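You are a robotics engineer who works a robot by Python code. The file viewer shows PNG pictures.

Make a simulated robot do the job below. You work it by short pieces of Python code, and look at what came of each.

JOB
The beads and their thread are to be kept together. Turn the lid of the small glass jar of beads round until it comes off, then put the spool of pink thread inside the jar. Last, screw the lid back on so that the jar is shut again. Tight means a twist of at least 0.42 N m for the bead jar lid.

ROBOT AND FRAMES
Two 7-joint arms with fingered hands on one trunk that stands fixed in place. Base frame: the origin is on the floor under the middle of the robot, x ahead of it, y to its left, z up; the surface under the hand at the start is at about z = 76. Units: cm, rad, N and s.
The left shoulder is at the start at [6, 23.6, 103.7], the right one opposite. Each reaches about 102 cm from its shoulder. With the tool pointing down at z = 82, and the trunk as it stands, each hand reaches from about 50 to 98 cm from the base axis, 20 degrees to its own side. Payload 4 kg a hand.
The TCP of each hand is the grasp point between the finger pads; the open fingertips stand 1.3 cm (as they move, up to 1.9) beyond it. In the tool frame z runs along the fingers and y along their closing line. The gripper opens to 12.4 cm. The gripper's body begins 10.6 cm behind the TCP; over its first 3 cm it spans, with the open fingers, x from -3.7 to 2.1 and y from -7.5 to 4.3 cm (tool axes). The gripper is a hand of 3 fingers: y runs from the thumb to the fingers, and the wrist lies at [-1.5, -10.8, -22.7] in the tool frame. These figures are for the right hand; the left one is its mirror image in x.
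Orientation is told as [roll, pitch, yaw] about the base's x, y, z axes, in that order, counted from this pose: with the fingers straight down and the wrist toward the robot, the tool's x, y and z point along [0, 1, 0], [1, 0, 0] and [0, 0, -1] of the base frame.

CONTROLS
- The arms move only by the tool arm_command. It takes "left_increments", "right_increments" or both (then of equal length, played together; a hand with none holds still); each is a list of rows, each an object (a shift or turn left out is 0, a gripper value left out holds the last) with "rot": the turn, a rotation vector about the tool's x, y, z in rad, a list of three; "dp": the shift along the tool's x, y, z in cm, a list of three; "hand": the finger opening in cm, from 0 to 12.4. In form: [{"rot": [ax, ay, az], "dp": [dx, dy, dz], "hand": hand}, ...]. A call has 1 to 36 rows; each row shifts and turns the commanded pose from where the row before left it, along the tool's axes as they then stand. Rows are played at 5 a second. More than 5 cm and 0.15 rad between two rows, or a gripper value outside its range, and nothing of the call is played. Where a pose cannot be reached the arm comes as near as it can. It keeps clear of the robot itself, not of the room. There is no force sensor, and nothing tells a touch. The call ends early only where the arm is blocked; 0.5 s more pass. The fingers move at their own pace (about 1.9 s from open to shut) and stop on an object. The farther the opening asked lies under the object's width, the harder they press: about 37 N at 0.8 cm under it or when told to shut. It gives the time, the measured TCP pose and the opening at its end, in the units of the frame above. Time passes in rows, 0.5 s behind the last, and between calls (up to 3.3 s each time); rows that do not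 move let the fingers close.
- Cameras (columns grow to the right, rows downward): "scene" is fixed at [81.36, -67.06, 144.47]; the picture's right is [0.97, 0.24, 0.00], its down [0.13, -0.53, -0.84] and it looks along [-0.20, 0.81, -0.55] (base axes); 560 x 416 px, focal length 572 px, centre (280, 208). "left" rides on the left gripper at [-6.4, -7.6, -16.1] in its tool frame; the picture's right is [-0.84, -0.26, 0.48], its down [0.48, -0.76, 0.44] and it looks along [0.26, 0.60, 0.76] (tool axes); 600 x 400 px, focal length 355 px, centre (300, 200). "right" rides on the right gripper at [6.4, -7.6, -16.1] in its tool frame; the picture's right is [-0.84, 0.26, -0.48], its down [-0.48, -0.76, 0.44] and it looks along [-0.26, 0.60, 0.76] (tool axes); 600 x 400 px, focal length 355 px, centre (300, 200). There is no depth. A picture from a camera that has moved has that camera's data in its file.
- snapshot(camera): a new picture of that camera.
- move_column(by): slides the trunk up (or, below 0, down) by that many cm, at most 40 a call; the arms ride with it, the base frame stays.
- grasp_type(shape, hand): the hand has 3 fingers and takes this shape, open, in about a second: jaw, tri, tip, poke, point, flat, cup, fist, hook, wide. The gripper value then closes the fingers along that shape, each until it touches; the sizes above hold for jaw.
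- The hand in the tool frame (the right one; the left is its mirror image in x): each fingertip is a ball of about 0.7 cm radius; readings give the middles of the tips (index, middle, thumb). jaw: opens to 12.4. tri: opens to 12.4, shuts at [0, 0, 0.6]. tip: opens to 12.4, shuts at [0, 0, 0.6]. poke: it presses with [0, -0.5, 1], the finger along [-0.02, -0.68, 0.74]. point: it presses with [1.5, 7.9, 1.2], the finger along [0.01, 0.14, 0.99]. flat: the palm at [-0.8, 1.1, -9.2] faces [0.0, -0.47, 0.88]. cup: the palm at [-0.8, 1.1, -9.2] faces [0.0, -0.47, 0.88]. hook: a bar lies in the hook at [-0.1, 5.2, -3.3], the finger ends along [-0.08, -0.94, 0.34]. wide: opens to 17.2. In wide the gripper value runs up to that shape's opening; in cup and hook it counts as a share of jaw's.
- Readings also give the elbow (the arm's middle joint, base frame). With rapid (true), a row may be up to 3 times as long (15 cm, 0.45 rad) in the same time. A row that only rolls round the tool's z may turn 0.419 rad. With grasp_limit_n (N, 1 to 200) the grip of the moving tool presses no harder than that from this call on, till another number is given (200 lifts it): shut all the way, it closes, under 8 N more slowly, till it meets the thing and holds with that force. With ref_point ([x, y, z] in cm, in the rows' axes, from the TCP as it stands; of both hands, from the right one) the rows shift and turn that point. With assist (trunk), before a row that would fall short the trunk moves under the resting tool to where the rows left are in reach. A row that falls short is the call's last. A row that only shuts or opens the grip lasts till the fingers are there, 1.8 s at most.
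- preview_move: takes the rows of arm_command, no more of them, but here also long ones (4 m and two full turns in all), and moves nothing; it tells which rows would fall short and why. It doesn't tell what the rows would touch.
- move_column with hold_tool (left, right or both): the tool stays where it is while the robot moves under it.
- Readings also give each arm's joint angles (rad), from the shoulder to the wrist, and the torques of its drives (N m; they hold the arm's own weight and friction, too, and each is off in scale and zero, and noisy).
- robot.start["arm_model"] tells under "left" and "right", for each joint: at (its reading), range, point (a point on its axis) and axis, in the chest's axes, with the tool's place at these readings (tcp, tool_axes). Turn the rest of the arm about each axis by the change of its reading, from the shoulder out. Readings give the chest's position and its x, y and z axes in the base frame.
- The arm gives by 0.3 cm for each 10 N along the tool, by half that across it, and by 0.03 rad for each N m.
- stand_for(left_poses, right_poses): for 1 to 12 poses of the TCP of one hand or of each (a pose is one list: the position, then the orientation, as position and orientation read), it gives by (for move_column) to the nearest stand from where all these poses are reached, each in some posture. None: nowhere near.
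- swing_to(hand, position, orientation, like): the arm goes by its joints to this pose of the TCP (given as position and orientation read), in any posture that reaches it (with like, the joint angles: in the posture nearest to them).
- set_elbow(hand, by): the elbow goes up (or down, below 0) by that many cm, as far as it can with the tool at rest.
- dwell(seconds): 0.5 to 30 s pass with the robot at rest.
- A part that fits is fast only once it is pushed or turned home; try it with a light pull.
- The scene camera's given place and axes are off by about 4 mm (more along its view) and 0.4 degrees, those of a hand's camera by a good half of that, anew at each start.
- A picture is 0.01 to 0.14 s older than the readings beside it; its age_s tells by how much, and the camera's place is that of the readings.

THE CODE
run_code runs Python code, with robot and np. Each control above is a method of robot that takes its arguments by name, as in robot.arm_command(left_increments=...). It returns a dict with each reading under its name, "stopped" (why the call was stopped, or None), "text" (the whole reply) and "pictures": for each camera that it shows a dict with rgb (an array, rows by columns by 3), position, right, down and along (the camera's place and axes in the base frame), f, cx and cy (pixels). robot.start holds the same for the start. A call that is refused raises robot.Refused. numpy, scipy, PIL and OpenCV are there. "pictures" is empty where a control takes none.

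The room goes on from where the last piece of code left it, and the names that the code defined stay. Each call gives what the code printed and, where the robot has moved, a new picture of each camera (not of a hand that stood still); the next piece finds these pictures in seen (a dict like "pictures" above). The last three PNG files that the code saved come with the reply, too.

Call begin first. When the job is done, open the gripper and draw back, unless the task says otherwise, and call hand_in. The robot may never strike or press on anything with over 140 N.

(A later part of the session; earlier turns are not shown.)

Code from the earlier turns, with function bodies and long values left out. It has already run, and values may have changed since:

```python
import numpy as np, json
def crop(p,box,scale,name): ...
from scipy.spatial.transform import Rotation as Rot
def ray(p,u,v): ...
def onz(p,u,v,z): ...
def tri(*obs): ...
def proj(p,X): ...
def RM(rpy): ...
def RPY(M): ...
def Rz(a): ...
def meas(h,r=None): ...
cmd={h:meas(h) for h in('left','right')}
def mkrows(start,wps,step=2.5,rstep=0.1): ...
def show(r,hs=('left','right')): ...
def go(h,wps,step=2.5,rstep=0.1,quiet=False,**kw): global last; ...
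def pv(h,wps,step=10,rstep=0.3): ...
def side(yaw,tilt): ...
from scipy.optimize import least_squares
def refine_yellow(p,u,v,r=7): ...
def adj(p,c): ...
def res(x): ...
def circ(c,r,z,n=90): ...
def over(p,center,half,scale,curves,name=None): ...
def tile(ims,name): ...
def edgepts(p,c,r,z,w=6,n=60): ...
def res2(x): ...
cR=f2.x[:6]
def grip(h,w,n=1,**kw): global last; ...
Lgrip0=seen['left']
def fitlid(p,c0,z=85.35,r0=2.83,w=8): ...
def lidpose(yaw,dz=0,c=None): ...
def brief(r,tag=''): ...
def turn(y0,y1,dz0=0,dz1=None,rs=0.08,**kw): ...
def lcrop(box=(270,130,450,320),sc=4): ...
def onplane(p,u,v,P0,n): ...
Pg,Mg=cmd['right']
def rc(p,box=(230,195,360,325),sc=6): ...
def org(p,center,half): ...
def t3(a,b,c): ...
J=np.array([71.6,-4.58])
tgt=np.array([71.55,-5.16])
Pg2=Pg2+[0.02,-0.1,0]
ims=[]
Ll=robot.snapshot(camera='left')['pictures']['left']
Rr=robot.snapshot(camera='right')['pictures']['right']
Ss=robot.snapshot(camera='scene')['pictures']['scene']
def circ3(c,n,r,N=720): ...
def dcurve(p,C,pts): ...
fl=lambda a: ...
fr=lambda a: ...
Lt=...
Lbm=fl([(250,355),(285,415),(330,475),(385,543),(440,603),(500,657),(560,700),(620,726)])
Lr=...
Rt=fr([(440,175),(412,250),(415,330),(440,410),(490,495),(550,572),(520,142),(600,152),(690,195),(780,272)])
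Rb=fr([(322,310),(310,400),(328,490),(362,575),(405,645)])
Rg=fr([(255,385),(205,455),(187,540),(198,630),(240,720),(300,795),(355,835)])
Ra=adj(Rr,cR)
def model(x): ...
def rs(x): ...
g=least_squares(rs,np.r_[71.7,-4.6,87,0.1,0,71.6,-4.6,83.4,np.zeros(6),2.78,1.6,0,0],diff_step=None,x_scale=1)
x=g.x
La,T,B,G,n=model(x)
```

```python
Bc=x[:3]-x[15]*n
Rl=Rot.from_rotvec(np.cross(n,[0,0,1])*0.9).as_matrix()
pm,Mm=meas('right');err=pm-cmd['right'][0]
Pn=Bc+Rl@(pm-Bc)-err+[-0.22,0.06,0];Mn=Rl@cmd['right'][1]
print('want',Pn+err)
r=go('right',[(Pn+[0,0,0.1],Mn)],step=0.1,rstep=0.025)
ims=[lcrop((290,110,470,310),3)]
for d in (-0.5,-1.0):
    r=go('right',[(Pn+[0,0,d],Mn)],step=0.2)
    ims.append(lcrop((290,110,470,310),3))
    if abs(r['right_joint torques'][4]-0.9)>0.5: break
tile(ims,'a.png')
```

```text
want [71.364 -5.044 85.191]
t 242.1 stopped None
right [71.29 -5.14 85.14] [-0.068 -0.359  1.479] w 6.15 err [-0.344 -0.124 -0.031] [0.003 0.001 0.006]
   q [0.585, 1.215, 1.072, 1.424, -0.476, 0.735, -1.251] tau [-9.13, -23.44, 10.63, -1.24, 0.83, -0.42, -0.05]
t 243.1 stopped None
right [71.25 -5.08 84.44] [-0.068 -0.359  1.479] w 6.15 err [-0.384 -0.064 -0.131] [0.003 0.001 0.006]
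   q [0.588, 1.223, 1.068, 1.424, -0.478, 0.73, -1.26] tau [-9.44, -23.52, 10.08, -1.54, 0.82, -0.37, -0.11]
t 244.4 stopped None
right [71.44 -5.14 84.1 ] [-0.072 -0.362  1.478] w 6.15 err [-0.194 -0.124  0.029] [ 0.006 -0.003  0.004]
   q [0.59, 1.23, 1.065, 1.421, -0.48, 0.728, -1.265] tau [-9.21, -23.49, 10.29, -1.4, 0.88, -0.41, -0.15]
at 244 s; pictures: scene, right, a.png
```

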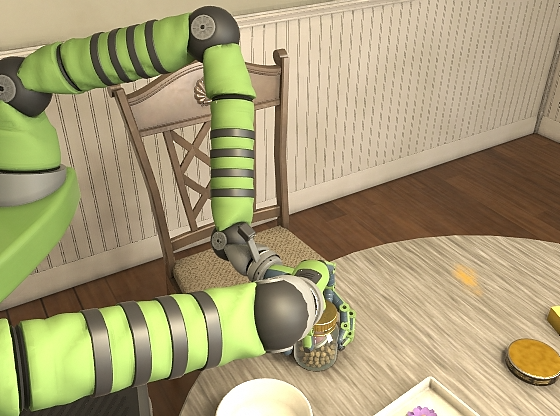

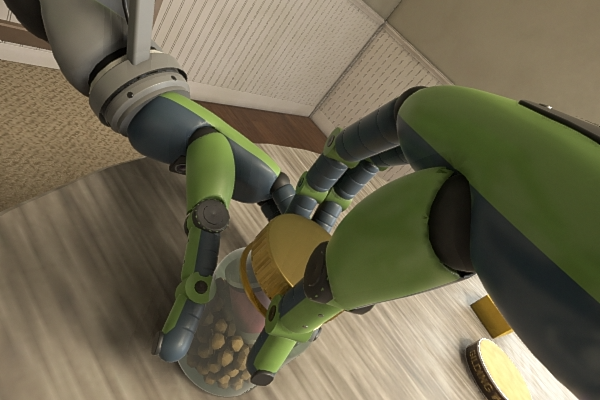

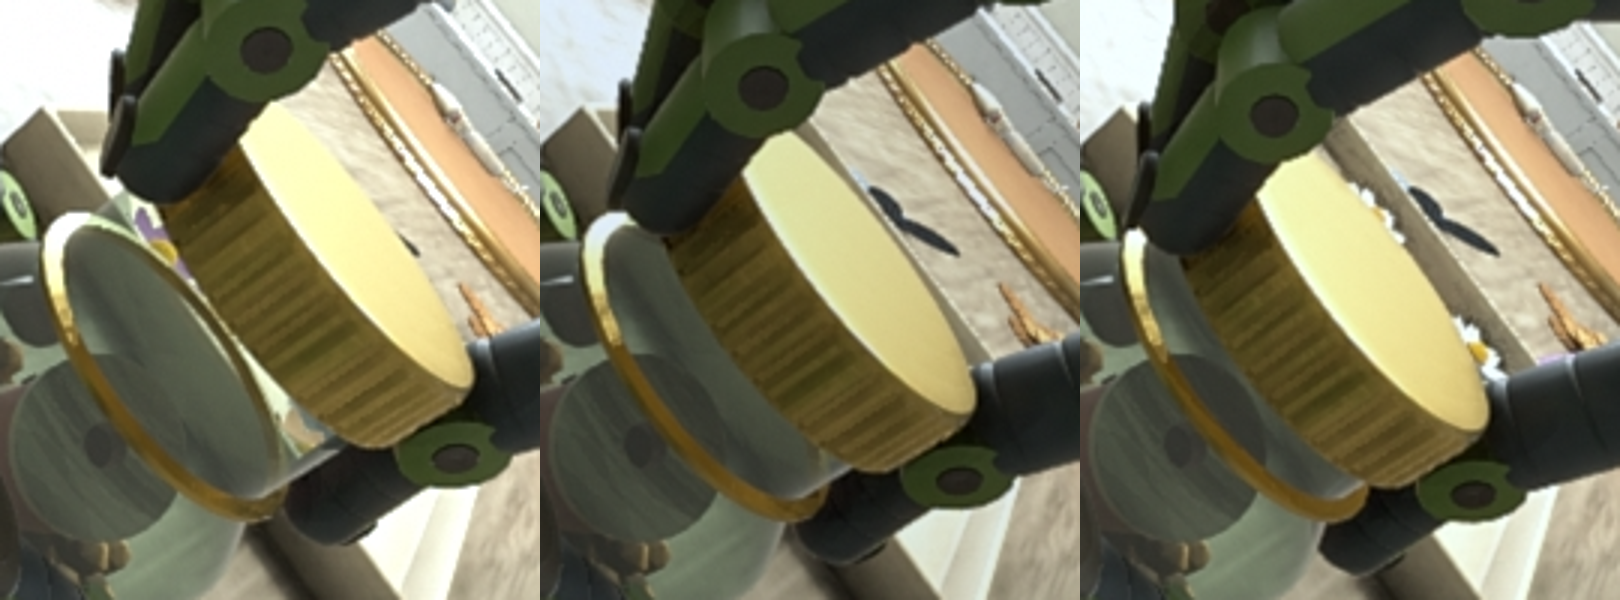

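```python
ims=[]
for d in (-1.25,-1.45):
    r=go('right',[(Pn+[0,0,d],Mn)],step=0.2);dn=d
    ims.append(lcrop((290,110,470,310),4))
    if meas('right')[0][2]-cmd['right'][0][2]>0.2: break
tile(ims,'a.png')
```

```text
t 248.6 stopped None
right [71.4  -5.01 83.85] [-0.072 -0.362  1.478] w 6.15 err [-0.234  0.006  0.029] [ 0.006 -0.003  0.004]
   q [0.59, 1.234, 1.063, 1.422, -0.482, 0.726, -1.267] tau [-9.43, -24.56, 10.31, -1.42, 0.84, -0.66, -0.09]
t 249.4 stopped None
right [71.43 -5.02 83.81] [-0.069 -0.359  1.478] w 6.14 err [-0.204 -0.004  0.189] [ 0.003 -0.     0.005]
   q [0.595, 1.246, 1.077, 1.419, -0.506, 0.731, -1.255] tau [-7.59, -22.51, 8.85, -2.11, 0.19, -0.51, -0.17]
at 250 s; pictures: scene, a.png
```

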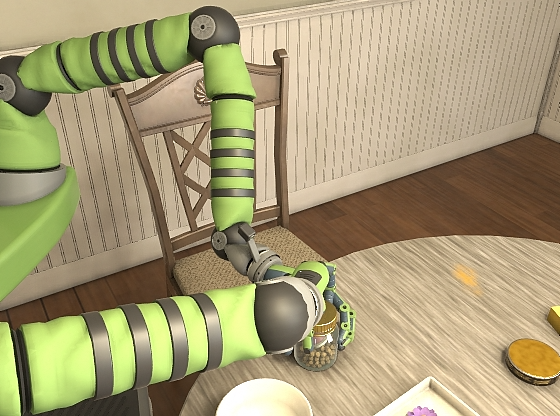

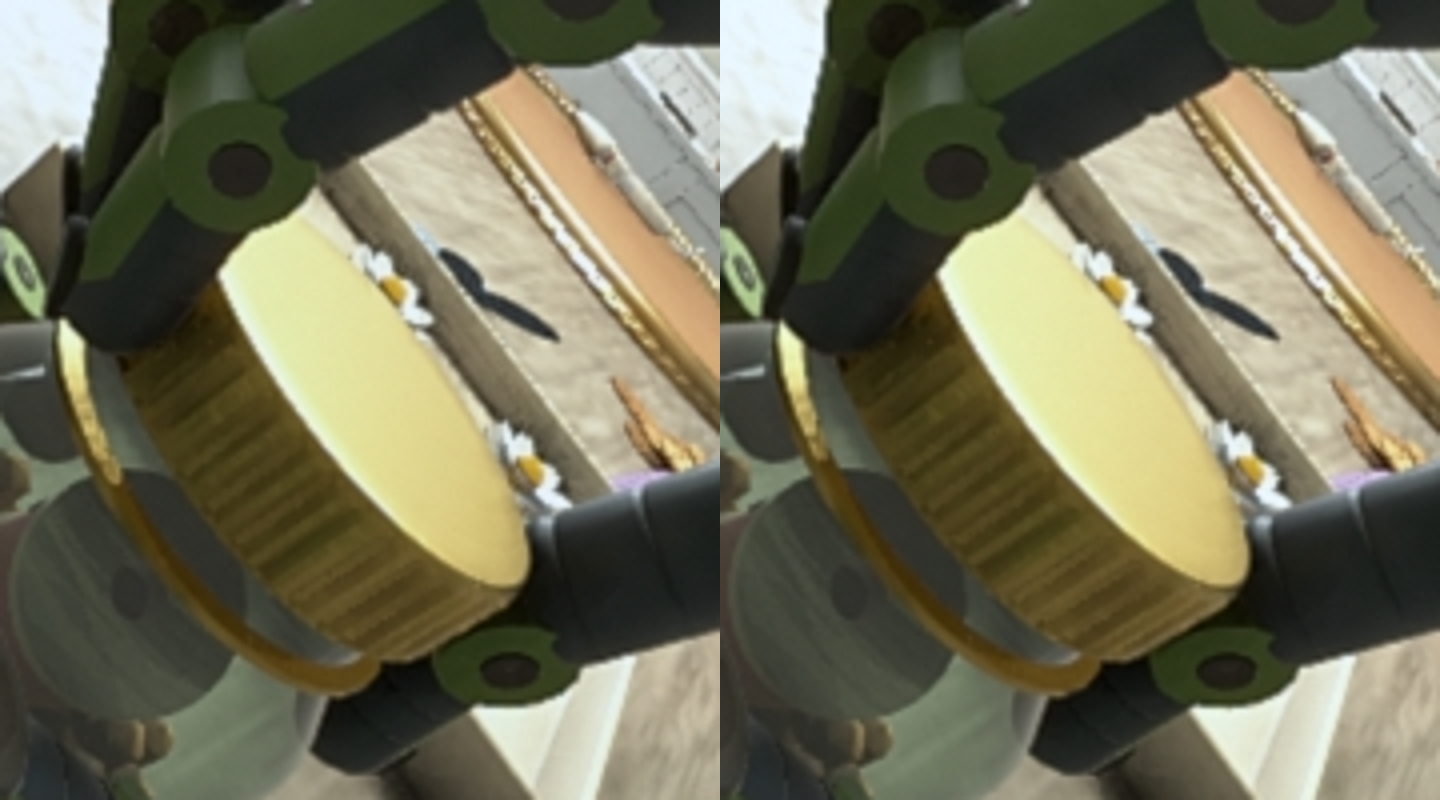

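```python
J=np.array([71.62,-4.54])
P1,M1=cmd['right'];P1=P1.copy();ax=np.array([*J,0])+[0.2,0.03,0]
def about(a,dz=0): return (ax+Rz(a)@(P1-ax)+[0,0,dz],Rz(a)@M1)
ims=[]
for k in range(2):
    r=go('right',[about(-0.05*(5*k+i),-0.004*(5*k+i)) for i in range(1,6)],quiet=True);brief(r)
    ims.append(lcrop((290,110,470,310),4))
tile(ims,'a.png')
```

```text
r dp[-0.21 -0.14  0.17] dr[ 0.003 -0.003  0.003] w6.18 t[0.4, -0.26, -0.08] | l dp[0.03 0.15 0.12] dr[0.002 0.002 0.   ] w8.21 t[-0.35, -0.56, -0.06]
 r dp[-0.24 -0.1   0.04] dr[0.005 0.003 0.008] w6.18 t[0.39, -0.69, -0.03] | l dp[0.03 0.17 0.12] dr[0.    0.001 0.   ] w8.21 t[-0.38, -0.6, -0.16]
at 256 s; pictures: scene, right, a.png
```

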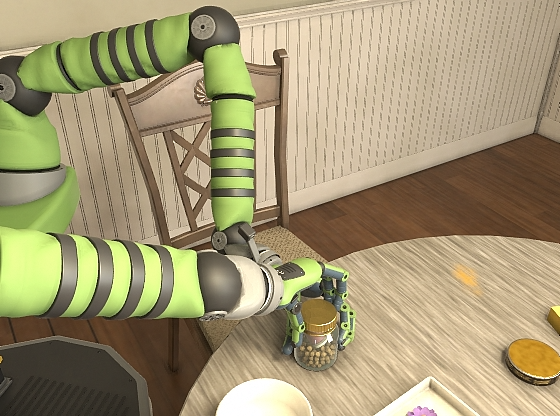

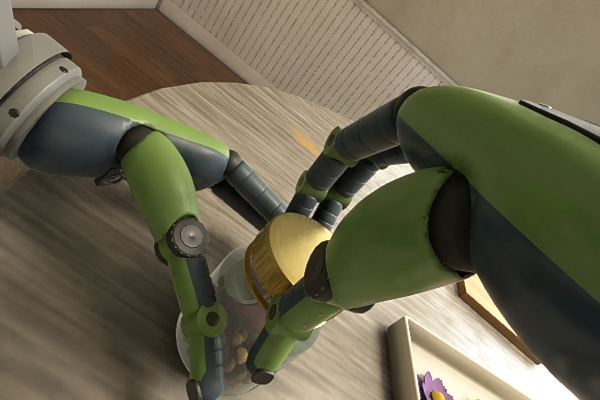

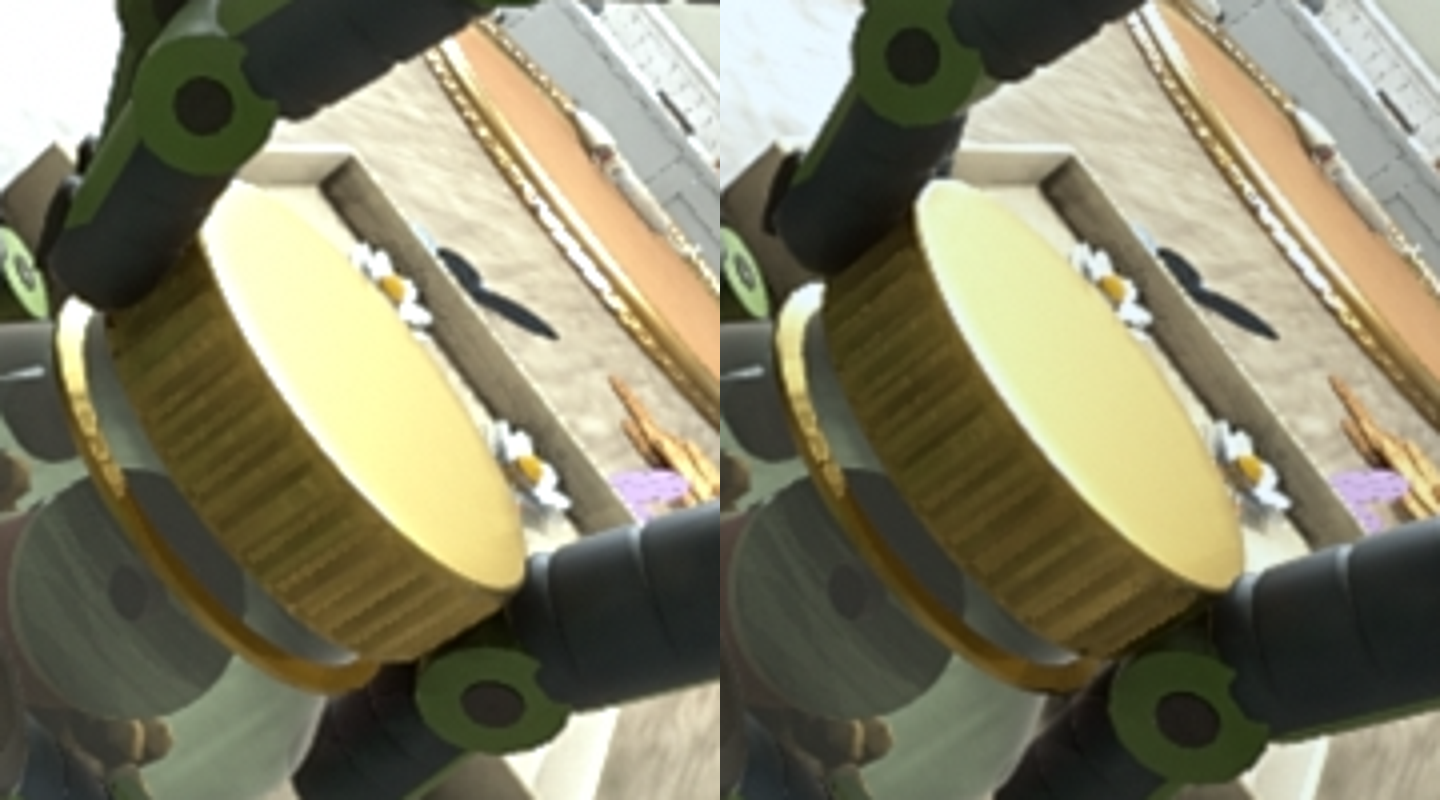

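```python
r=go('right',[about(-0.5,0.45)],step=0.25);brief(r)
i1=lcrop((290,110,470,310),4)
r=go('right',[about(-0.5,0.0)],step=0.25);brief(r)
i2=lcrop((290,110,470,310),4)
tile([i1,i2],'a.png')
```

```text
t 260.2 stopped None
right [71.19 -5.04 83.79] [-0.062 -0.356  0.977] w 6.18 err [-0.224 -0.175 -0.281] [0.004 0.005 0.007]
   q [0.468, 0.937, 0.719, 1.763, -0.459, 0.04, -0.794] tau [-10.66, -23.93, 11.04, -4.51, 0.55, -1.3, 0.06]
 r dp[-0.22 -0.18 -0.28] dr[0.004 0.005 0.007] w6.18 t[0.55, -1.3, 0.06] | l dp[-0.02  0.34  0.02] dr[0.002 0.002 0.   ] w8.21 t[-0.2, -0.58, -0.14]
t 261.0 stopped None
right [71.21 -5.   83.74] [-0.064 -0.357  0.977] w 6.18 err [-0.204 -0.135  0.119] [0.004 0.003 0.006]
   q [0.469, 0.941, 0.721, 1.763, -0.461, 0.037, -0.796] tau [-9.63, -21.81, 8.85, -3.36, 0.36, -0.97, -0.02]
 r dp[-0.2  -0.14  0.12] dr[0.004 0.003 0.006] w6.18 t[0.36, -0.97, -0.02] | l dp[-0.02  0.37  0.02] dr[0.002 0.002 0.   ] w8.21 t[-0.64, -0.59, -0.07]
at 261 s; pictures: scene, a.png
```

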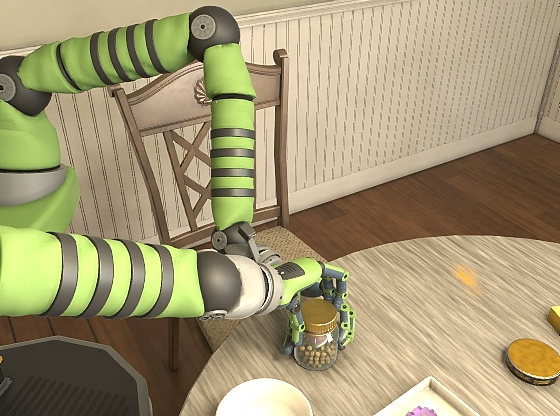

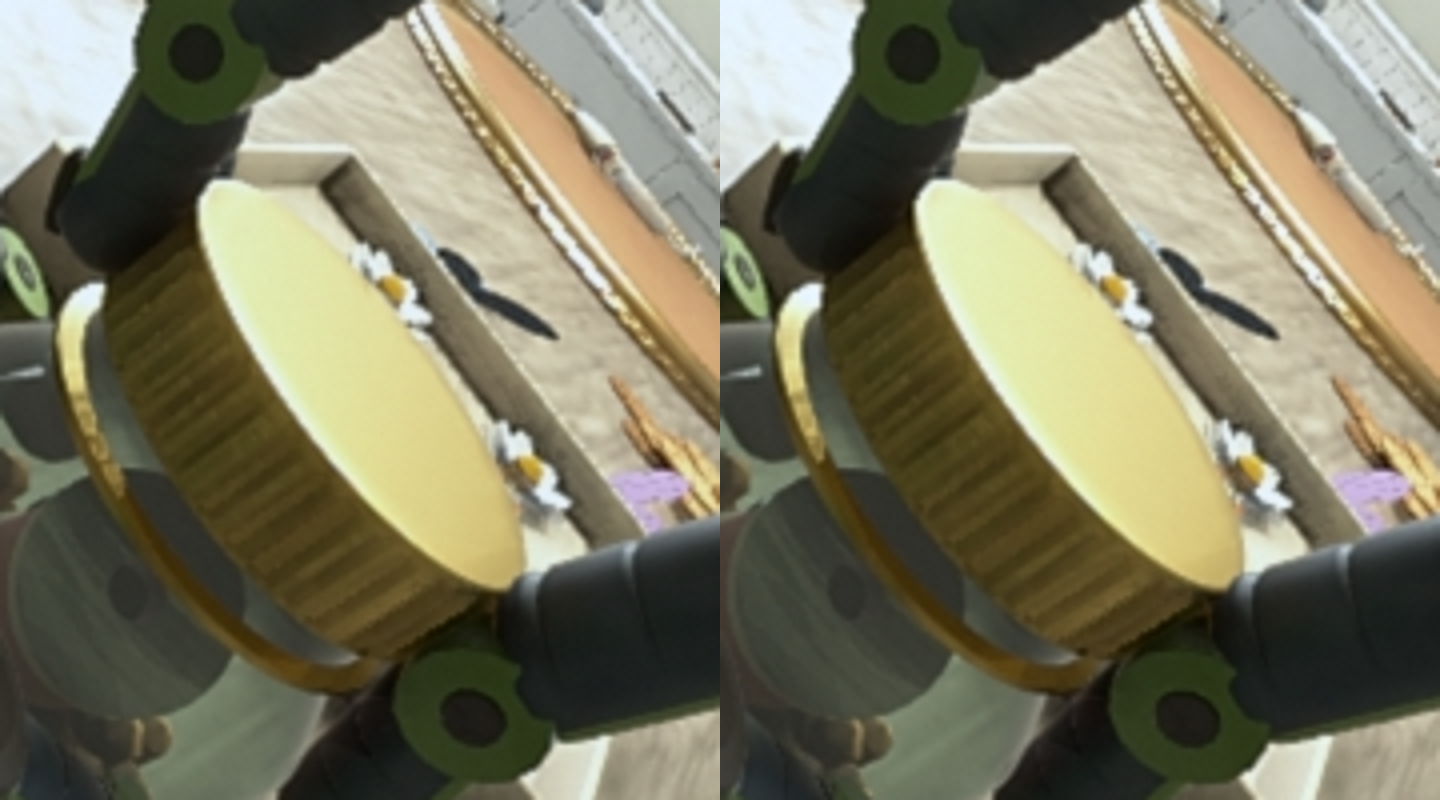

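```python
r=grip('right',8.4,n=1)
p_,M_=cmd['right']
r=go('right',[(p_+[0,0,6],M_)],step=1.2,quiet=True)
TILT=-0.07;OFF=-0.38;ZG=84.7;y=1.6
r=go('right',[lidpose(y,6)],step=1.2,rstep=0.1);print(r['right_elbow'])
robot.dwell(seconds=0.5)
p=robot.snapshot(camera='right')['pictures']['right'];J4=fitlid(p,J,z=85.62)
over(adj(p,cR),[*J,84],80,5,[circ(J4,2.83,85.62)],'a.png')
dz=0.2
p0,M0=lidpose(y,dz)
r=go('right',[(p0+[0.2,0.1,0],M0)],step=1.0);print(p0)
```

```text
t 265.9 stopped None
right [71.2  -5.   83.68] [-0.063 -0.358  0.975] w 8.47 err [-0.214 -0.135  0.059] [0.005 0.004 0.004]
   q [0.468, 0.942, 0.719, 1.763, -0.461, 0.033, -0.796] tau [-8.58, -22.76, 8.88, -3.64, 0.32, -0.72, -0.09]
   tips [[0.81, 4.92, 0.5], [-0.99, 4.83, 0.45], [-0.13, -4.99, 0.4]]
t 269.6 stopped None
right [71.4  -5.02 90.69] [-0.001 -0.073  1.602] w 8.47 err [-0.231 -0.1   -0.01 ] [ 0.003 -0.001  0.002]
   q [0.319, 1.086, 0.913, 1.203, -0.473, 1.061, -1.173] tau [-10.33, -24.93, 8.73, -3.87, 1.01, -0.18, -0.09]
[41.47, -37.22, 116.33]
lid [71.647 -4.544  2.831] 43 0.011963265509739696
t 272.4 stopped None
right [71.64 -4.91 84.82] [-0.001 -0.073  1.602] w 8.47 err [-0.191 -0.09  -0.08 ] [ 0.003 -0.001  0.002]
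   q [0.339, 1.155, 0.888, 1.22, -0.51, 0.995, -1.199] tau [-10.29, -25.08, 9.03, -3.07, 0.8, -0.3, -0.08]
[71.631 -4.92  84.9  ]
at 272 s; pictures: scene, right, a.png
```

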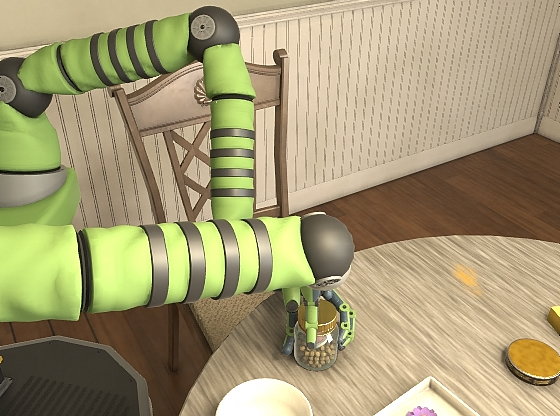

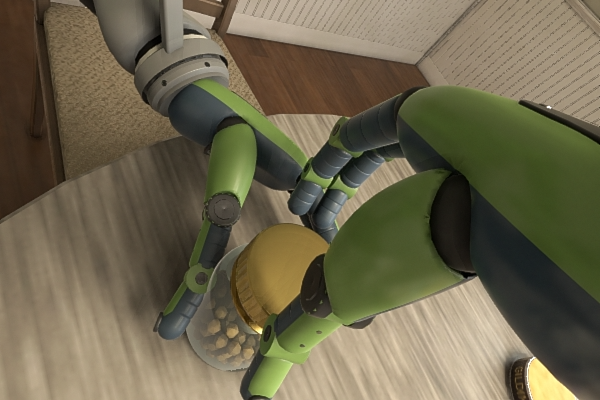

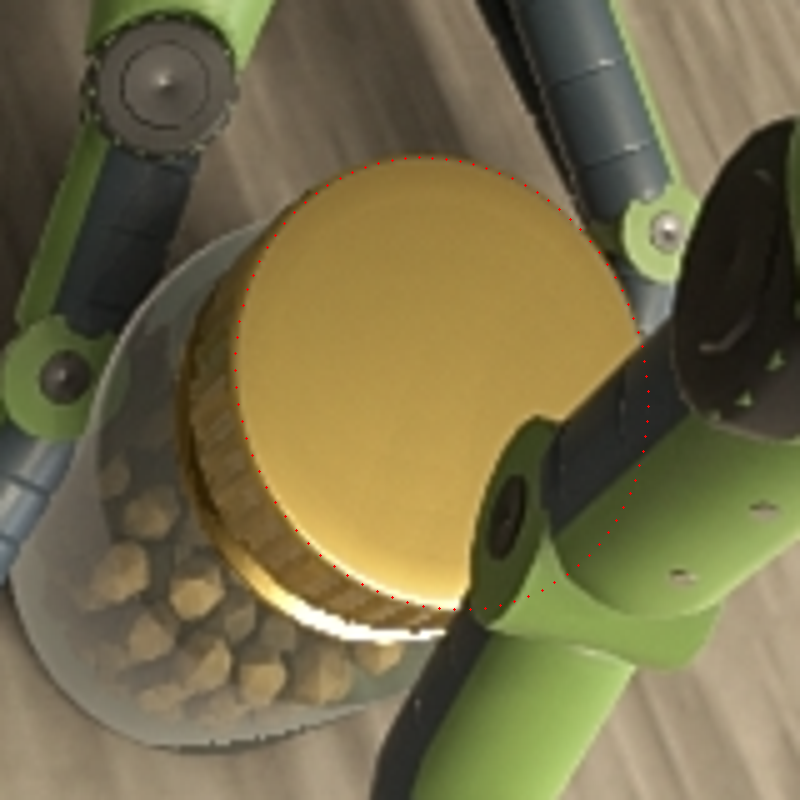

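```python
J=np.array([71.64,-4.54])+[0.15,0.03]   # commanded axis, with the arm's steady offset taken out
grip('right',0,n=3,grasp_limit_n=8)
r=grip('right',0,n=3,grasp_limit_n=28)
dz=0.25
while y>-0.65:
    r=turn(y,y-0.46,dz,dz-0.03,rs=0.08);y-=0.46;dz-=0.03
    if Rot.from_matrix(meas('right')[1]@cmd['right'][1].T).as_rotvec()[2]>0.02: break
lcrop((280,120,470,320),4).save('a.png');print(y,dz,r['right_joint angles'])
```

```text
t 278.0 stopped None
right [71.57 -4.89 84.98] [-0.001 -0.073  1.6  ] w 5.95 err [-0.261 -0.07   0.08 ] [ 0.003 -0.001 -0.   ]
   q [0.339, 1.154, 0.888, 1.22, -0.51, 0.995, -1.199] tau [-9.86, -24.42, 8.6, -2.85, 0.74, -0.25, -0.14]
   tips [[0.82, 3.52, 0.51], [-0.86, 3.56, 0.51], [0.0, -4.04, 0.67]]
t 279.0 stopped None
right [71.55 -4.88 85.04] [-0.002 -0.069  1.6  ] w 5.75 err [-0.281 -0.06   0.14 ] [-0.001 -0.002 -0.   ]
   q [0.337, 1.152, 0.887, 1.222, -0.51, 0.995, -1.196] tau [-10.35, -24.1, 7.92, -3.23, 0.69, -0.57, -0.16]
   tips [[0.91, 3.49, 0.47], [-0.86, 3.56, 0.51], [-0.16, -3.61, 0.75]]
1.14 r dp[-0.16 -0.13  0.02] dr[ 0.    -0.001  0.003] w5.62 t[0.35, -0.34, -0.13] | l dp[-0.01  0.32  0.03] dr[ 0.005 -0.001 -0.001] w8.21 t[-0.18, -0.55, -0.18]
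0.68 r dp[-0.16  0.04  0.19] dr[0.002 0.001 0.003] w5.65 t[0.25, -0.36, -0.19] | l dp[-0.03  0.32  0.03] dr[ 0.003 -0.003 -0.001] w8.2 t[-0.13, -0.48, -0.08]
0.22 r dp[-0.13  0.03  0.07] dr[0.001 0.003 0.004] w5.56 t[0.32, -0.19, -0.04] | l dp[-0.04  0.35  0.03] dr[ 0.003 -0.003 -0.001] w8.2 t[0.18, -0.63, -0.04]
-0.24 r dp[-0.11  0.05  0.09] dr[ 0.004 -0.002  0.006] w5.57 t[0.24, 0.02, -0.12] | l dp[-0.04  0.36  0.03] dr[ 0.003 -0.003 -0.001] w8.2 t[0.1, -0.82, -0.09]
-0.70 r dp[-0.17 -0.05  0.17] dr[ 0.006 -0.002  0.008] w5.56 t[-0.01, 0.17, -0.16] | l dp[-0.04  0.39  0.03] dr[ 0.003 -0.003 -0.001] w8.2 t[0.09, -0.64, -0.07]
-0.7 0.1 [-1.1, 1.323, -1.138, 1.546, 0.216, 0.534, 1.042]
at 288 s; pictures: scene, right, a.png
```

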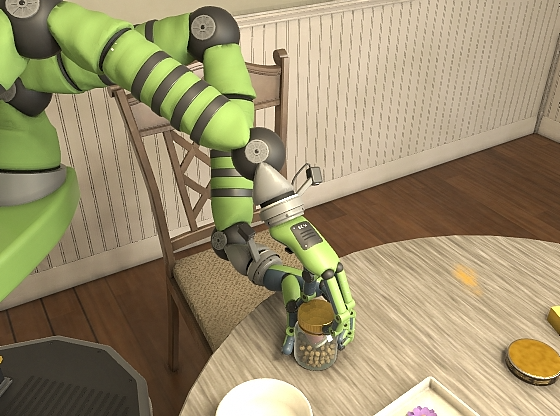

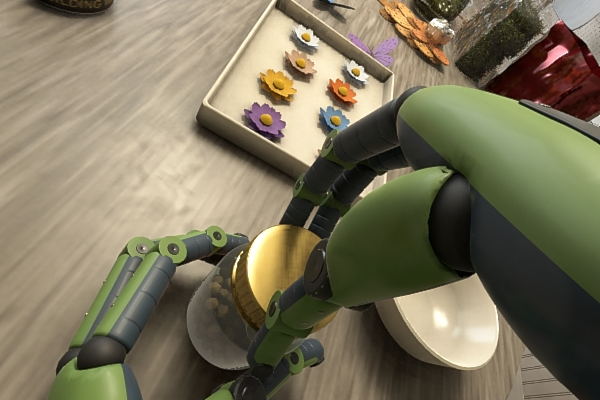

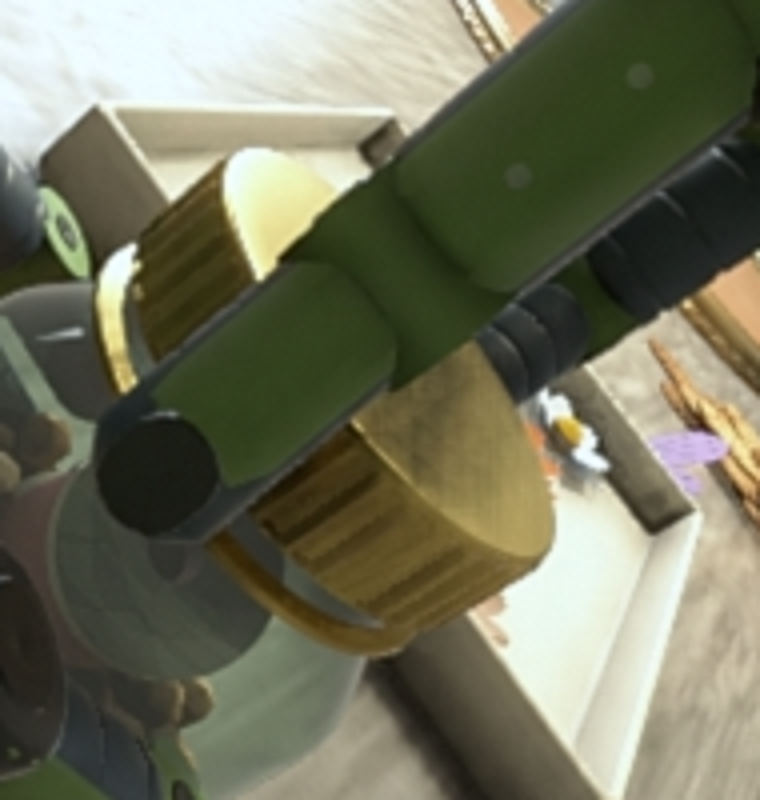

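```python
def yerr(h): return Rot.from_matrix(meas(h)[1]@cmd[h][1].T).as_rotvec()[2]
r=grip('right',8.4,n=1)
r=turn(y,y,dz,1.6)
r=turn(y,1.6,1.6,1.6,rs=0.14);y=1.6;print(r['right_elbow'])
dz=0.1
r=go('right',[lidpose(y,dz)],step=0.7)
grip('right',0,n=3,grasp_limit_n=8)
r=grip('right',0,n=3,grasp_limit_n=35)
while y>-0.8:
    st=0.35 if y>0.4 else 0.1
    r=turn(y,y-st,dz,dz-0.05*st,rs=0.07 if st>0.2 else 0.035);y-=st;dz-=0.05*st
    if yerr('right')>0.016: break
lcrop((280,120,470,320),4).save('a.png');print(y,dz,r['right_joint angles'])
```

```text
t 293.1 stopped None
right [71.26 -4.14 84.75] [ 0.    -0.066 -0.693] w 8.38 err [-0.239  0.125 -0.05 ] [0.003 0.003 0.007]
   q [-1.101, 1.33, -1.138, 1.548, 0.216, 0.536, 1.044] tau [-6.83, -22.91, -8.8, -5.02, -0.09, -0.58, -0.11]
   tips [[0.81, 4.9, 0.52], [-0.93, 4.92, 0.48], [-0.01, -4.96, 0.42]]
-0.70 r dp[-0.24 -0.06 -0.18] dr[0.003 0.003 0.007] w8.38 t[-0.1, -0.37, -0.08] | l dp[0.03 0.44 0.1 ] dr[0.002 0.001 0.002] w8.2 t[-0.12, -0.69, -0.15]
1.60 r dp[-0.28 -0.21 -0.05] dr[ 0.004 -0.002 -0.001] w8.38 t[0.9, -0.32, -0.03] | l dp[0.03 0.4  0.09] dr[0.003 0.001 0.002] w8.2 t[-0.38, -0.55, -0.11]
[42.26, -37.29, 114.43]
t 299.8 stopped None
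right [71.54 -4.9  84.72] [-0.002 -0.075  1.598] w 8.38 err [-0.261 -0.01  -0.08 ] [ 0.005 -0.002 -0.002]
   q [0.333, 1.147, 0.86, 1.225, -0.482, 0.981, -1.216] tau [-9.7, -25.03, 9.07, -2.99, 0.84, -0.27, -0.13]
t 301.8 stopped None
right [71.5  -4.88 84.76] [-0.002 -0.075  1.598] w 6.13 err [-0.301  0.01  -0.04 ] [ 0.005 -0.002 -0.002]
   q [0.332, 1.145, 0.86, 1.225, -0.482, 0.981, -1.215] tau [-10.83, -24.69, 8.88, -3.47, 0.92, -0.5, -0.17]
   tips [[0.78, 3.59, 0.48], [-0.92, 3.56, 0.52], [0.04, -3.98, 0.72]]
t 302.7 stopped None
right [71.5  -4.98 84.8 ] [-0.001 -0.072  1.598] w 5.82 err [-0.301 -0.09   0.   ] [ 0.002 -0.001 -0.002]
   q [0.332, 1.143, 0.86, 1.227, -0.482, 0.981, -1.213] tau [-10.73, -23.68, 8.47, -3.3, 0.75, -1.15, -0.27]
   tips [[0.77, 3.49, 0.46], [-0.92, 3.56, 0.52], [-0.21, -3.47, 0.82]]
1.25 r dp[-0.25 -0.03  0.08] dr[-0.002 -0.002  0.007] w5.55 t[0.32, -0.7, -0.08] | l dp[0.05 0.39 0.09] dr[0.002 0.001 0.   ] w8.22 t[-0.54, -0.39, -0.12]
0.90 r dp[-0.25 -0.03  0.05] dr[-0.     0.003  0.002] w5.63 t[0.22, -0.58, -0.1] | l dp[0.04 0.39 0.09] dr[0.002 0.001 0.   ] w8.22 t[-0.31, -0.57, -0.12]
0.55 r dp[-0.41  0.1   0.12] dr[-0.001 -0.004  0.007] w5.63 t[0.28, -0.76, -0.04] | l dp[0.03 0.39 0.1 ] dr[0.002 0.001 0.   ] w8.22 t[-0.23, -0.62, -0.15]
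0.20 r dp[-0.19  0.06  0.14] dr[0.002 0.    0.003] w5.58 t[0.31, -0.18, -0.07] | l dp[-0.08  0.29 -0.06] dr[ 0.002 -0.     0.   ] w8.22 t[0.0, -0.69, -0.04]
0.10 r dp[-0.19 -0.    0.17] dr[0.003 0.001 0.005] w5.58 t[0.23, -0.22, -0.17] | l dp[-0.09  0.27 -0.04] dr[ 0.002 -0.     0.   ] w8.22 t[0.32, -0.8, -0.04]
0.00 r dp[-0.19  0.02  0.17] dr[-0.001  0.001  0.006] w5.64 t[0.27, -0.15, -0.12] | l dp[-0.1   0.28 -0.05] dr[ 0.002 -0.    -0.002] w8.22 t[0.28, -0.69, 0.02]
-0.10 r dp[-0.3   0.2   0.05] dr[0.003 0.001 0.012] w5.62 t[0.24, 0.35, -0.07] | l dp[-0.11  0.26 -0.04] dr[ 0.001 -0.002 -0.006] w8.21 t[0.36, -0.77, 0.04]
-0.20 r dp[-0.29  0.17  0.08] dr[-0.    -0.006  0.013] w5.56 t[0.29, 0.39, -0.03] | l dp[-0.13  0.25 -0.02] dr[ 0.003  0.001 -0.011] w8.21 t[0.64, -0.86, 0.0]
-0.30 r dp[-0.4   0.12  0.28] dr[0.006 0.    0.018] w5.28 t[0.18, 0.5, 0.04] | l dp[-0.16  0.15  0.06] dr[-0.    -0.002 -0.014] w8.21 t[0.78, -0.74, 0.08]
-0.29999999999999993 0.0049999999999999975 [-1.014, 1.112, -0.953, 1.696, 0.124, 0.19, 0.663]
at 315 s; pictures: scene, right, a.png
```

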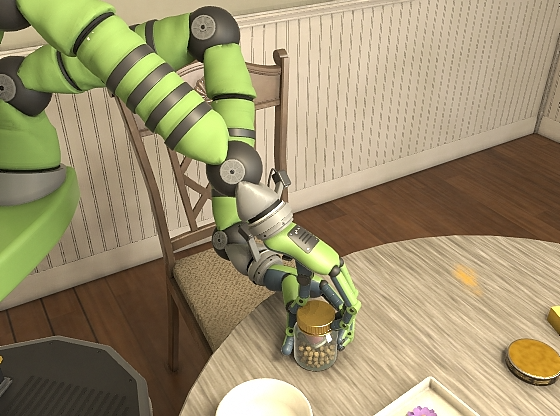

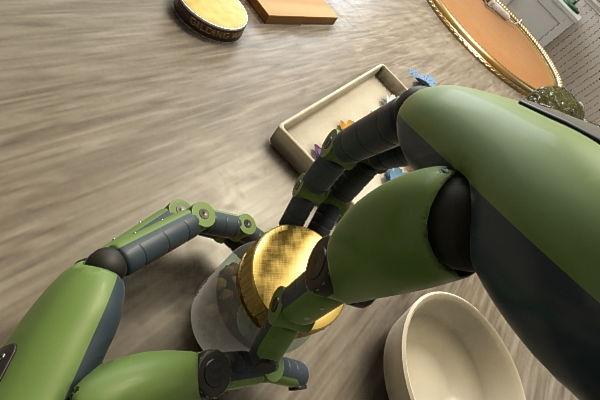

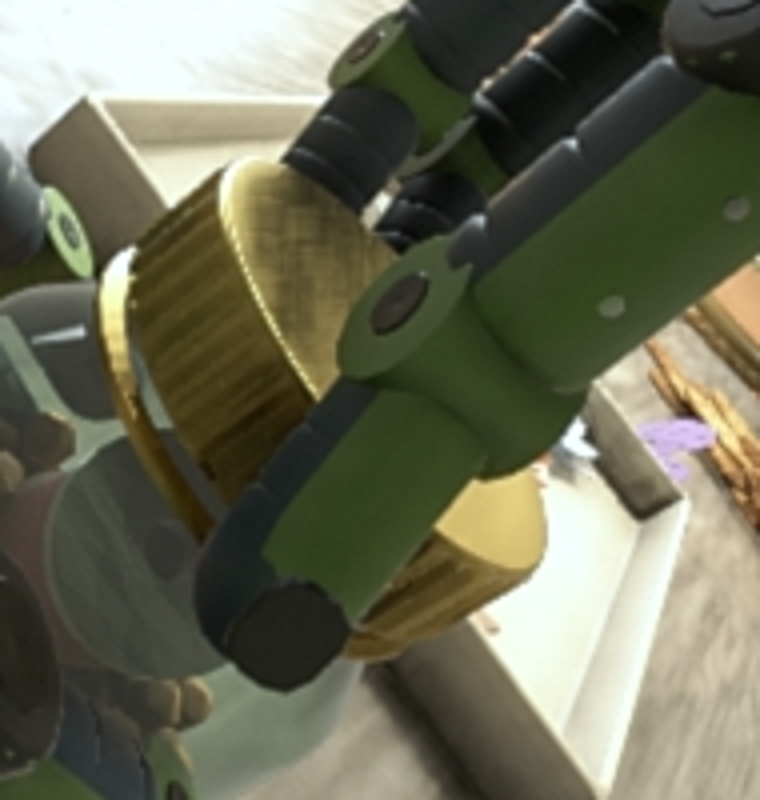

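```python
ims=[lcrop((240,150,440,340),3)]
for k in range(4):
    r=turn(y,y-0.05,dz,dz,rs=0.025);y-=0.05;print('    ',r['right_fingertips'],r['left_fingertips'])
    if yerr('right')>0.028 or yerr('left')<-0.024: break
ims.append(lcrop((240,150,440,340),3));tile(ims,'a.png')
```

```text
-0.35 r dp[-0.39  0.12  0.28] dr[0.005 0.    0.019] w5.3 t[0.24, 0.6, 0.09] | l dp[-0.17  0.14  0.07] dr[ 0.001 -0.002 -0.012] w8.21 t[0.77, -0.73, 0.04]
     [[0.92, 3.43, 0.52], [-0.84, 3.59, 0.63], [0.05, -3.51, 0.66]] [[-0.91, 4.18, 0.46], [0.95, 4.48, 0.63], [0.23, -3.92, 0.89]]
-0.40 r dp[-0.34  0.16  0.34] dr[0.007 0.002 0.026] w5.3 t[0.27, 0.89, 0.09] | l dp[-0.18  0.14  0.08] dr[ 0.001 -0.003 -0.014] w8.21 t[0.9, -0.93, 0.05]
     [[0.92, 3.43, 0.52], [-0.85, 3.72, 0.58], [-0.04, -3.36, 0.7]] [[-0.91, 4.18, 0.46], [0.95, 4.48, 0.63], [0.31, -3.9, 0.92]]
-0.45 r dp[-0.29  0.34  0.39] dr[ 0.007 -0.002  0.018] w5.2 t[-0.29, 1.31, -0.29] | l dp[-0.18  0.12  0.23] dr[ 0.    -0.004 -0.011] w8.19 t[1.43, -0.9, -0.02]
     [[0.8, 3.17, 0.54], [-0.9, 3.62, 0.63], [0.28, -3.35, 0.75]] [[-0.91, 4.18, 0.46], [0.95, 4.48, 0.63], [0.31, -3.9, 0.92]]
-0.50 r dp[-0.16  0.46  0.36] dr[ 0.003 -0.001  0.012] w5.13 t[-0.35, 1.75, -0.32] | l dp[-0.21  0.07  0.25] dr[ 0.003 -0.006 -0.012] w8.19 t[1.62, -0.89, 0.03]
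     [[0.66, 3.24, 0.48], [-0.83, 3.69, 0.63], [-0.08, -3.29, 0.79]] [[-0.97, 4.21, 0.46], [0.95, 4.48, 0.63], [0.31, -3.9, 0.92]]
at 322 s; pictures: scene, right, a.png
```

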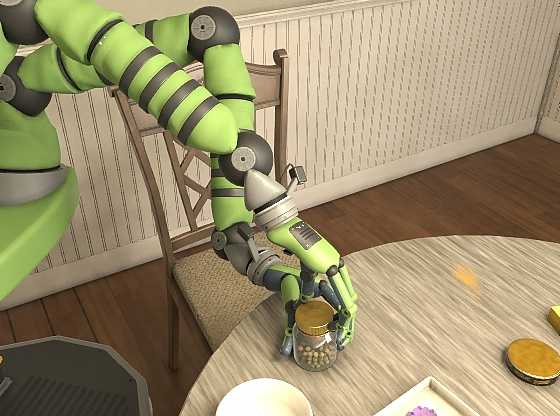

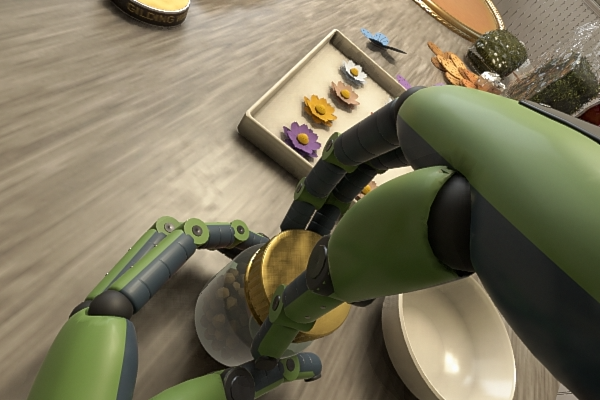

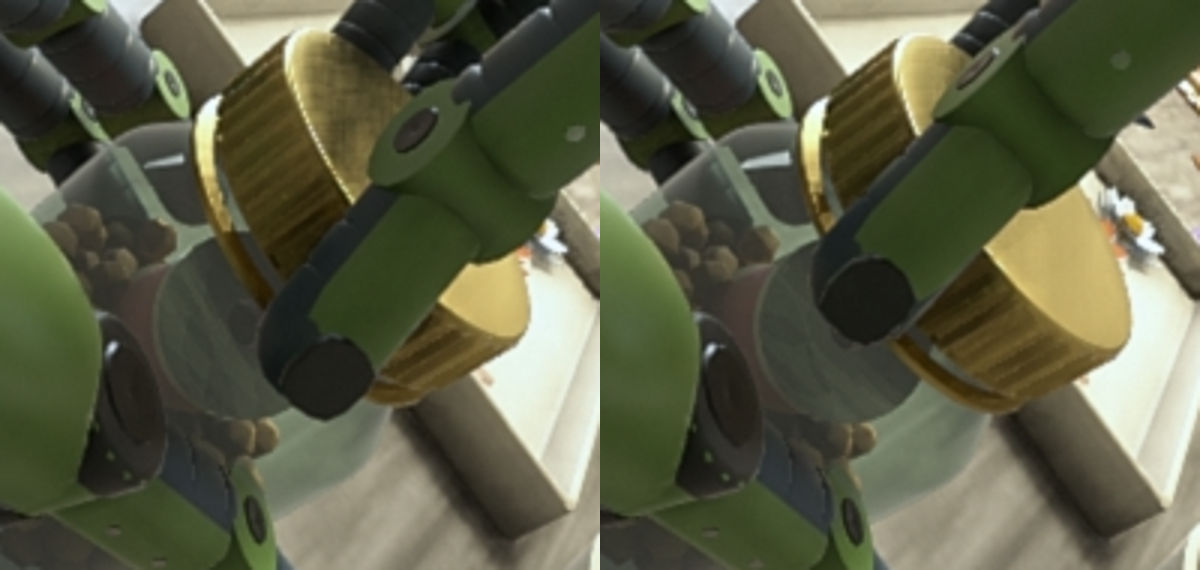

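```python
r=turn(y,y,dz,dz+0.25)
r=grip('right',8.5,n=1);brief(r)
r=turn(y,y,dz+0.25,2.0)
r=turn(y,1.45,2.0,2.0,rs=0.14);y=1.45
TILT=-0.15;OFF=-0.42;ZG=84.3
r=go('right',[lidpose(y,6.5)],step=1.2)
robot.dwell(seconds=0.5)
p=robot.snapshot(camera='right')['pictures']['right'];J5=fitlid(p,J-[0.15,0],z=85.35)
Ltight0=robot.snapshot(camera='left')['pictures']['left']
tile([rc(Lgrip0,(280,150,450,320),4),rc(Ltight0,(280,150,450,320),4)],'a.png')
```

```text
-0.50 r dp[-0.14  0.24  0.14] dr[0.003 0.001 0.009] w5.11 t[-0.47, 1.11, -0.32] | l dp[-0.2   0.07  0.25] dr[ 0.003 -0.008 -0.01 ] w8.18 t[1.58, -0.78, 0.05]
t 327.2 stopped None
right [71.11 -4.34 84.95] [-0.002 -0.075 -0.502] w 8.55 err [-0.347 -0.012 -0.005] [-0.004 -0.003 -0.002]
   q [-1.091, 1.246, -1.082, 1.632, 0.209, 0.363, 0.85] tau [-7.2, -21.05, -7.7, -5.53, 0.07, -0.63, -0.1]
   tips [[0.72, 5.09, 0.46], [-0.91, 5.06, 0.53], [0.02, -5.18, 0.45]]
 r dp[-0.35 -0.01 -0.  ] dr[-0.004 -0.003 -0.002] w8.55 t[0.07, -0.63, -0.1] | l dp[-0.06  0.18  0.  ] dr[ 0.001 -0.001  0.001] w8.16 t[-0.09, -0.79, -0.07]
-0.50 r dp[-0.43  0.15 -0.04] dr[-0.006 -0.002 -0.002] w8.55 t[-0.02, -0.53, -0.12] | l dp[-0.06  0.18  0.  ] dr[ 0.001 -0.001  0.001] w8.16 t[-0.1, -0.73, -0.08]
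1.45 r dp[-0.33 -0.    0.  ] dr[ 0.004 -0.     0.003] w8.55 t[0.77, -0.41, -0.15] | l dp[-0.06  0.15  0.  ] dr[ 0.002 -0.     0.001] w8.16 t[-0.47, -0.47, -0.06]
t 332.6 stopped None
right [71.44 -5.12 90.74] [-0.004 -0.151  1.454] w 8.55 err [-0.299 -0.193 -0.06 ] [ 0.001 -0.004  0.003]
   q [0.379, 1.031, 0.895, 1.323, -0.407, 0.876, -1.101] tau [-9.23, -24.89, 9.55, -3.61, 0.93, -0.44, -0.12]
lid [71.749 -4.428  2.854] 43 0.007920426530369173
at 333 s; pictures: scene, right, a.png
```

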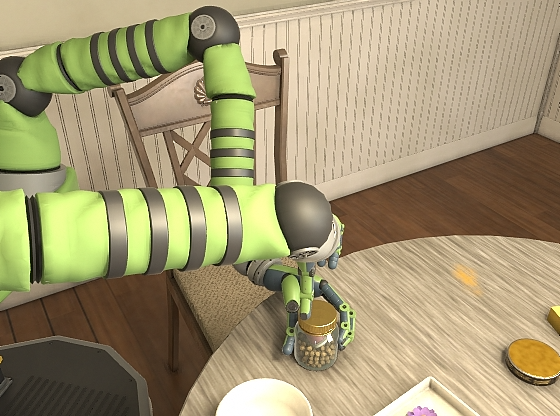

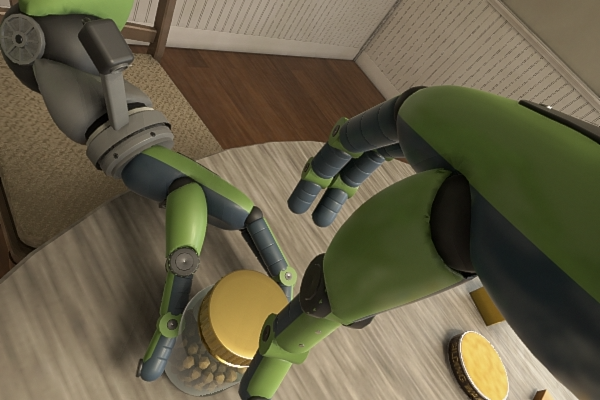

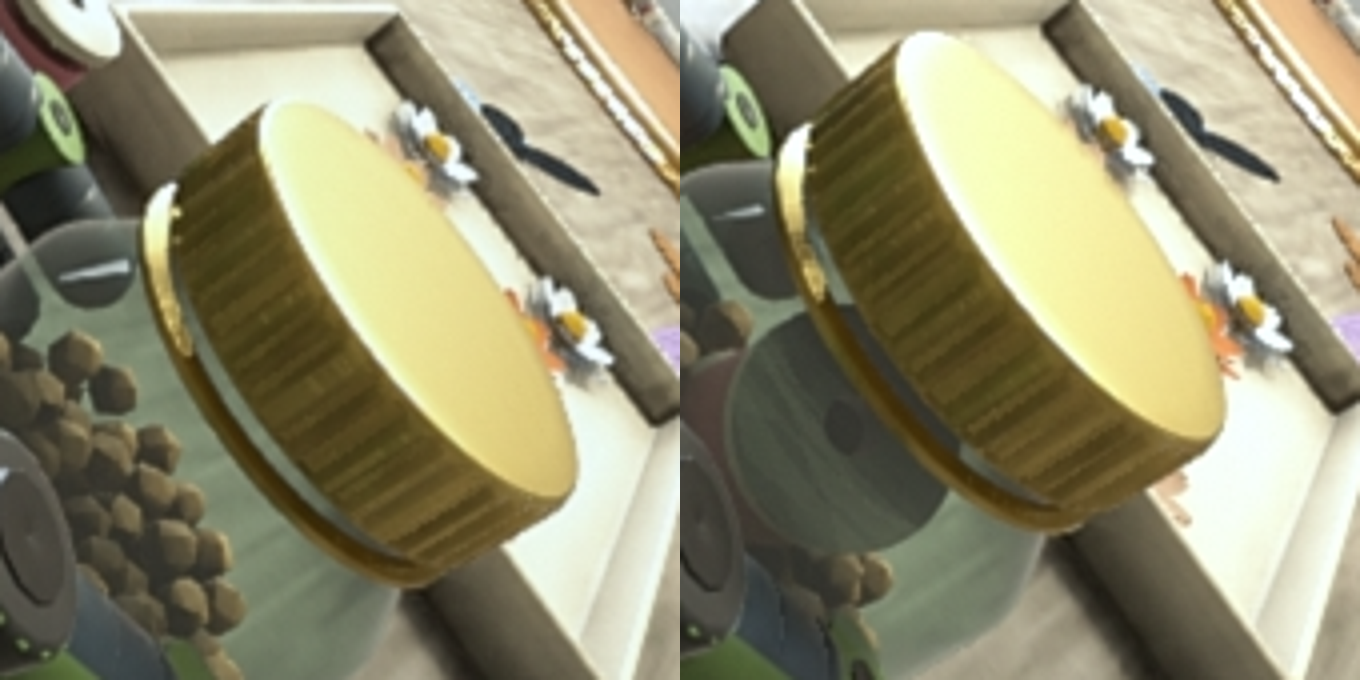

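```python
J=np.array([71.68,-4.5])+[0.2,0.08];dz=0.05
r=go('right',[lidpose(y,dz)],step=1.0)
grip('right',0,n=3,grasp_limit_n=8)
r=grip('right',0,n=4,grasp_limit_n=45);brief(r)
b_r,b_l=yerr('right'),yerr('left');t7=r['right_joint torques'][6]
ims=[lcrop((240,150,440,340),3)]
for k in range(9):
    r=turn(y,y-0.04,dz,dz,rs=0.02);y-=0.04
    Tr,Tl=(yerr('right')-b_r)/0.03,-(yerr('left')-b_l)/0.03
    print('    twist Nm: right %.2f left %.2f joint7 %.2f'%(Tr,Tl,(r['right_joint torques'][6]-t7)/0.8),r['right_fingertips'])
    if min(Tr,Tl)>0.7 or max(Tr,Tl)>0.95: break
ims.append(lcrop((240,150,440,340),3));tile(ims,'a.png')
```

```text
t 338.7 stopped None
right [71.36 -5.06 84.34] [-0.002 -0.151  1.454] w 8.55 err [-0.469 -0.223 -0.01 ] [ 0.001 -0.002  0.004]
   q [0.398, 1.11, 0.855, 1.346, -0.433, 0.798, -1.15] tau [-9.58, -24.31, 9.21, -2.81, 0.76, -0.41, -0.14]
t 340.6 stopped None
right [71.38 -4.84 84.32] [-0.002 -0.151  1.454] w 6.37 err [-0.449 -0.003 -0.03 ] [ 0.001 -0.002  0.004]
   q [0.398, 1.108, 0.857, 1.346, -0.433, 0.798, -1.148] tau [-9.1, -24.7, 7.9, -4.01, 0.42, -0.21, -0.1]
   tips [[0.89, 3.42, 0.51], [-0.87, 3.52, 0.59], [-0.01, -4.26, 0.63]]
t 341.7 stopped None
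right [71.36 -4.99 84.57] [-0.003 -0.152  1.45 ] w 5.68 err [-0.469 -0.153  0.22 ] [ 0.002 -0.003 -0.   ]
   q [0.4, 1.107, 0.855, 1.349, -0.431, 0.794, -1.147] tau [-8.61, -24.03, 7.61, -3.55, 0.22, -0.63, -0.29]
   tips [[0.87, 3.16, 0.57], [-0.88, 3.51, 0.64], [0.07, -3.73, 0.71]]
 r dp[-0.47 -0.15  0.22] dr[ 0.002 -0.003 -0.   ] w5.68 t[0.22, -0.63, -0.29] | l dp[ 0.02  0.27 -0.02] dr[0.002 0.001 0.005] w8.23 t[-0.35, -0.52, -0.2]
1.41 r dp[-0.44  0.06  0.12] dr[ 0.002 -0.001 -0.   ] w7.07 t[0.07, -1.11, -0.29] | l dp[ 0.02  0.29 -0.01] dr[0.002 0.002 0.   ] w8.24 t[-0.66, -0.24, -0.15]
    twist Nm: right 0.01 left 0.17 joint7 0.00 [[1.0, 3.22, 0.54], [-0.85, 3.44, 0.52], [-0.15, -3.58, 0.81]]
1.37 r dp[-0.46  0.1   0.15] dr[ 0.    -0.003  0.011] w5.63 t[0.22, -1.02, -0.22] | l dp[ 0.01  0.3  -0.01] dr[ 0.002  0.002 -0.004] w8.23 t[-0.63, -0.29, -0.12]
    twist Nm: right 0.37 left 0.30 joint7 0.09 [[1.0, 3.22, 0.54], [-0.85, 3.44, 0.52], [0.0, -3.77, 0.78]]
1.33 r dp[-0.52 -0.05  0.26] dr[ 0.002 -0.003  0.013] w5.62 t[0.22, -1.61, -0.03] | l dp[ 0.01  0.29 -0.01] dr[ 0.002  0.001 -0.007] w8.23 t[-0.55, -0.37, -0.06]
    twist Nm: right 0.44 left 0.40 joint7 0.33 [[0.92, 3.14, 0.45], [-0.85, 3.44, 0.52], [0.0, -3.77, 0.78]]
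1.29 r dp[-0.55 -0.03  0.26] dr[0.003 0.003 0.023] w5.61 t[0.24, -1.47, 0.06] | l dp[-0.   0.3  0. ] dr[ 0.002 -0.001 -0.013] w8.24 t[-0.52, -0.42, -0.04]
    twist Nm: right 0.77 left 0.60 joint7 0.44 [[0.92, 3.14, 0.45], [-0.85, 3.44, 0.52], [0.0, -3.77, 0.78]]
1.25 r dp[-0.5   0.08  0.23] dr[0.005 0.002 0.027] w5.61 t[0.15, -1.47, 0.06] | l dp[-0.    0.28  0.  ] dr[ 0.     0.002 -0.018] w8.29 t[-0.45, -0.36, -0.06]
    twist Nm: right 0.93 left 0.77 joint7 0.44 [[0.92, 3.14, 0.45], [-0.85, 3.44, 0.52], [0.0, -3.77, 0.78]]
at 346 s; pictures: scene, right, a.png
```

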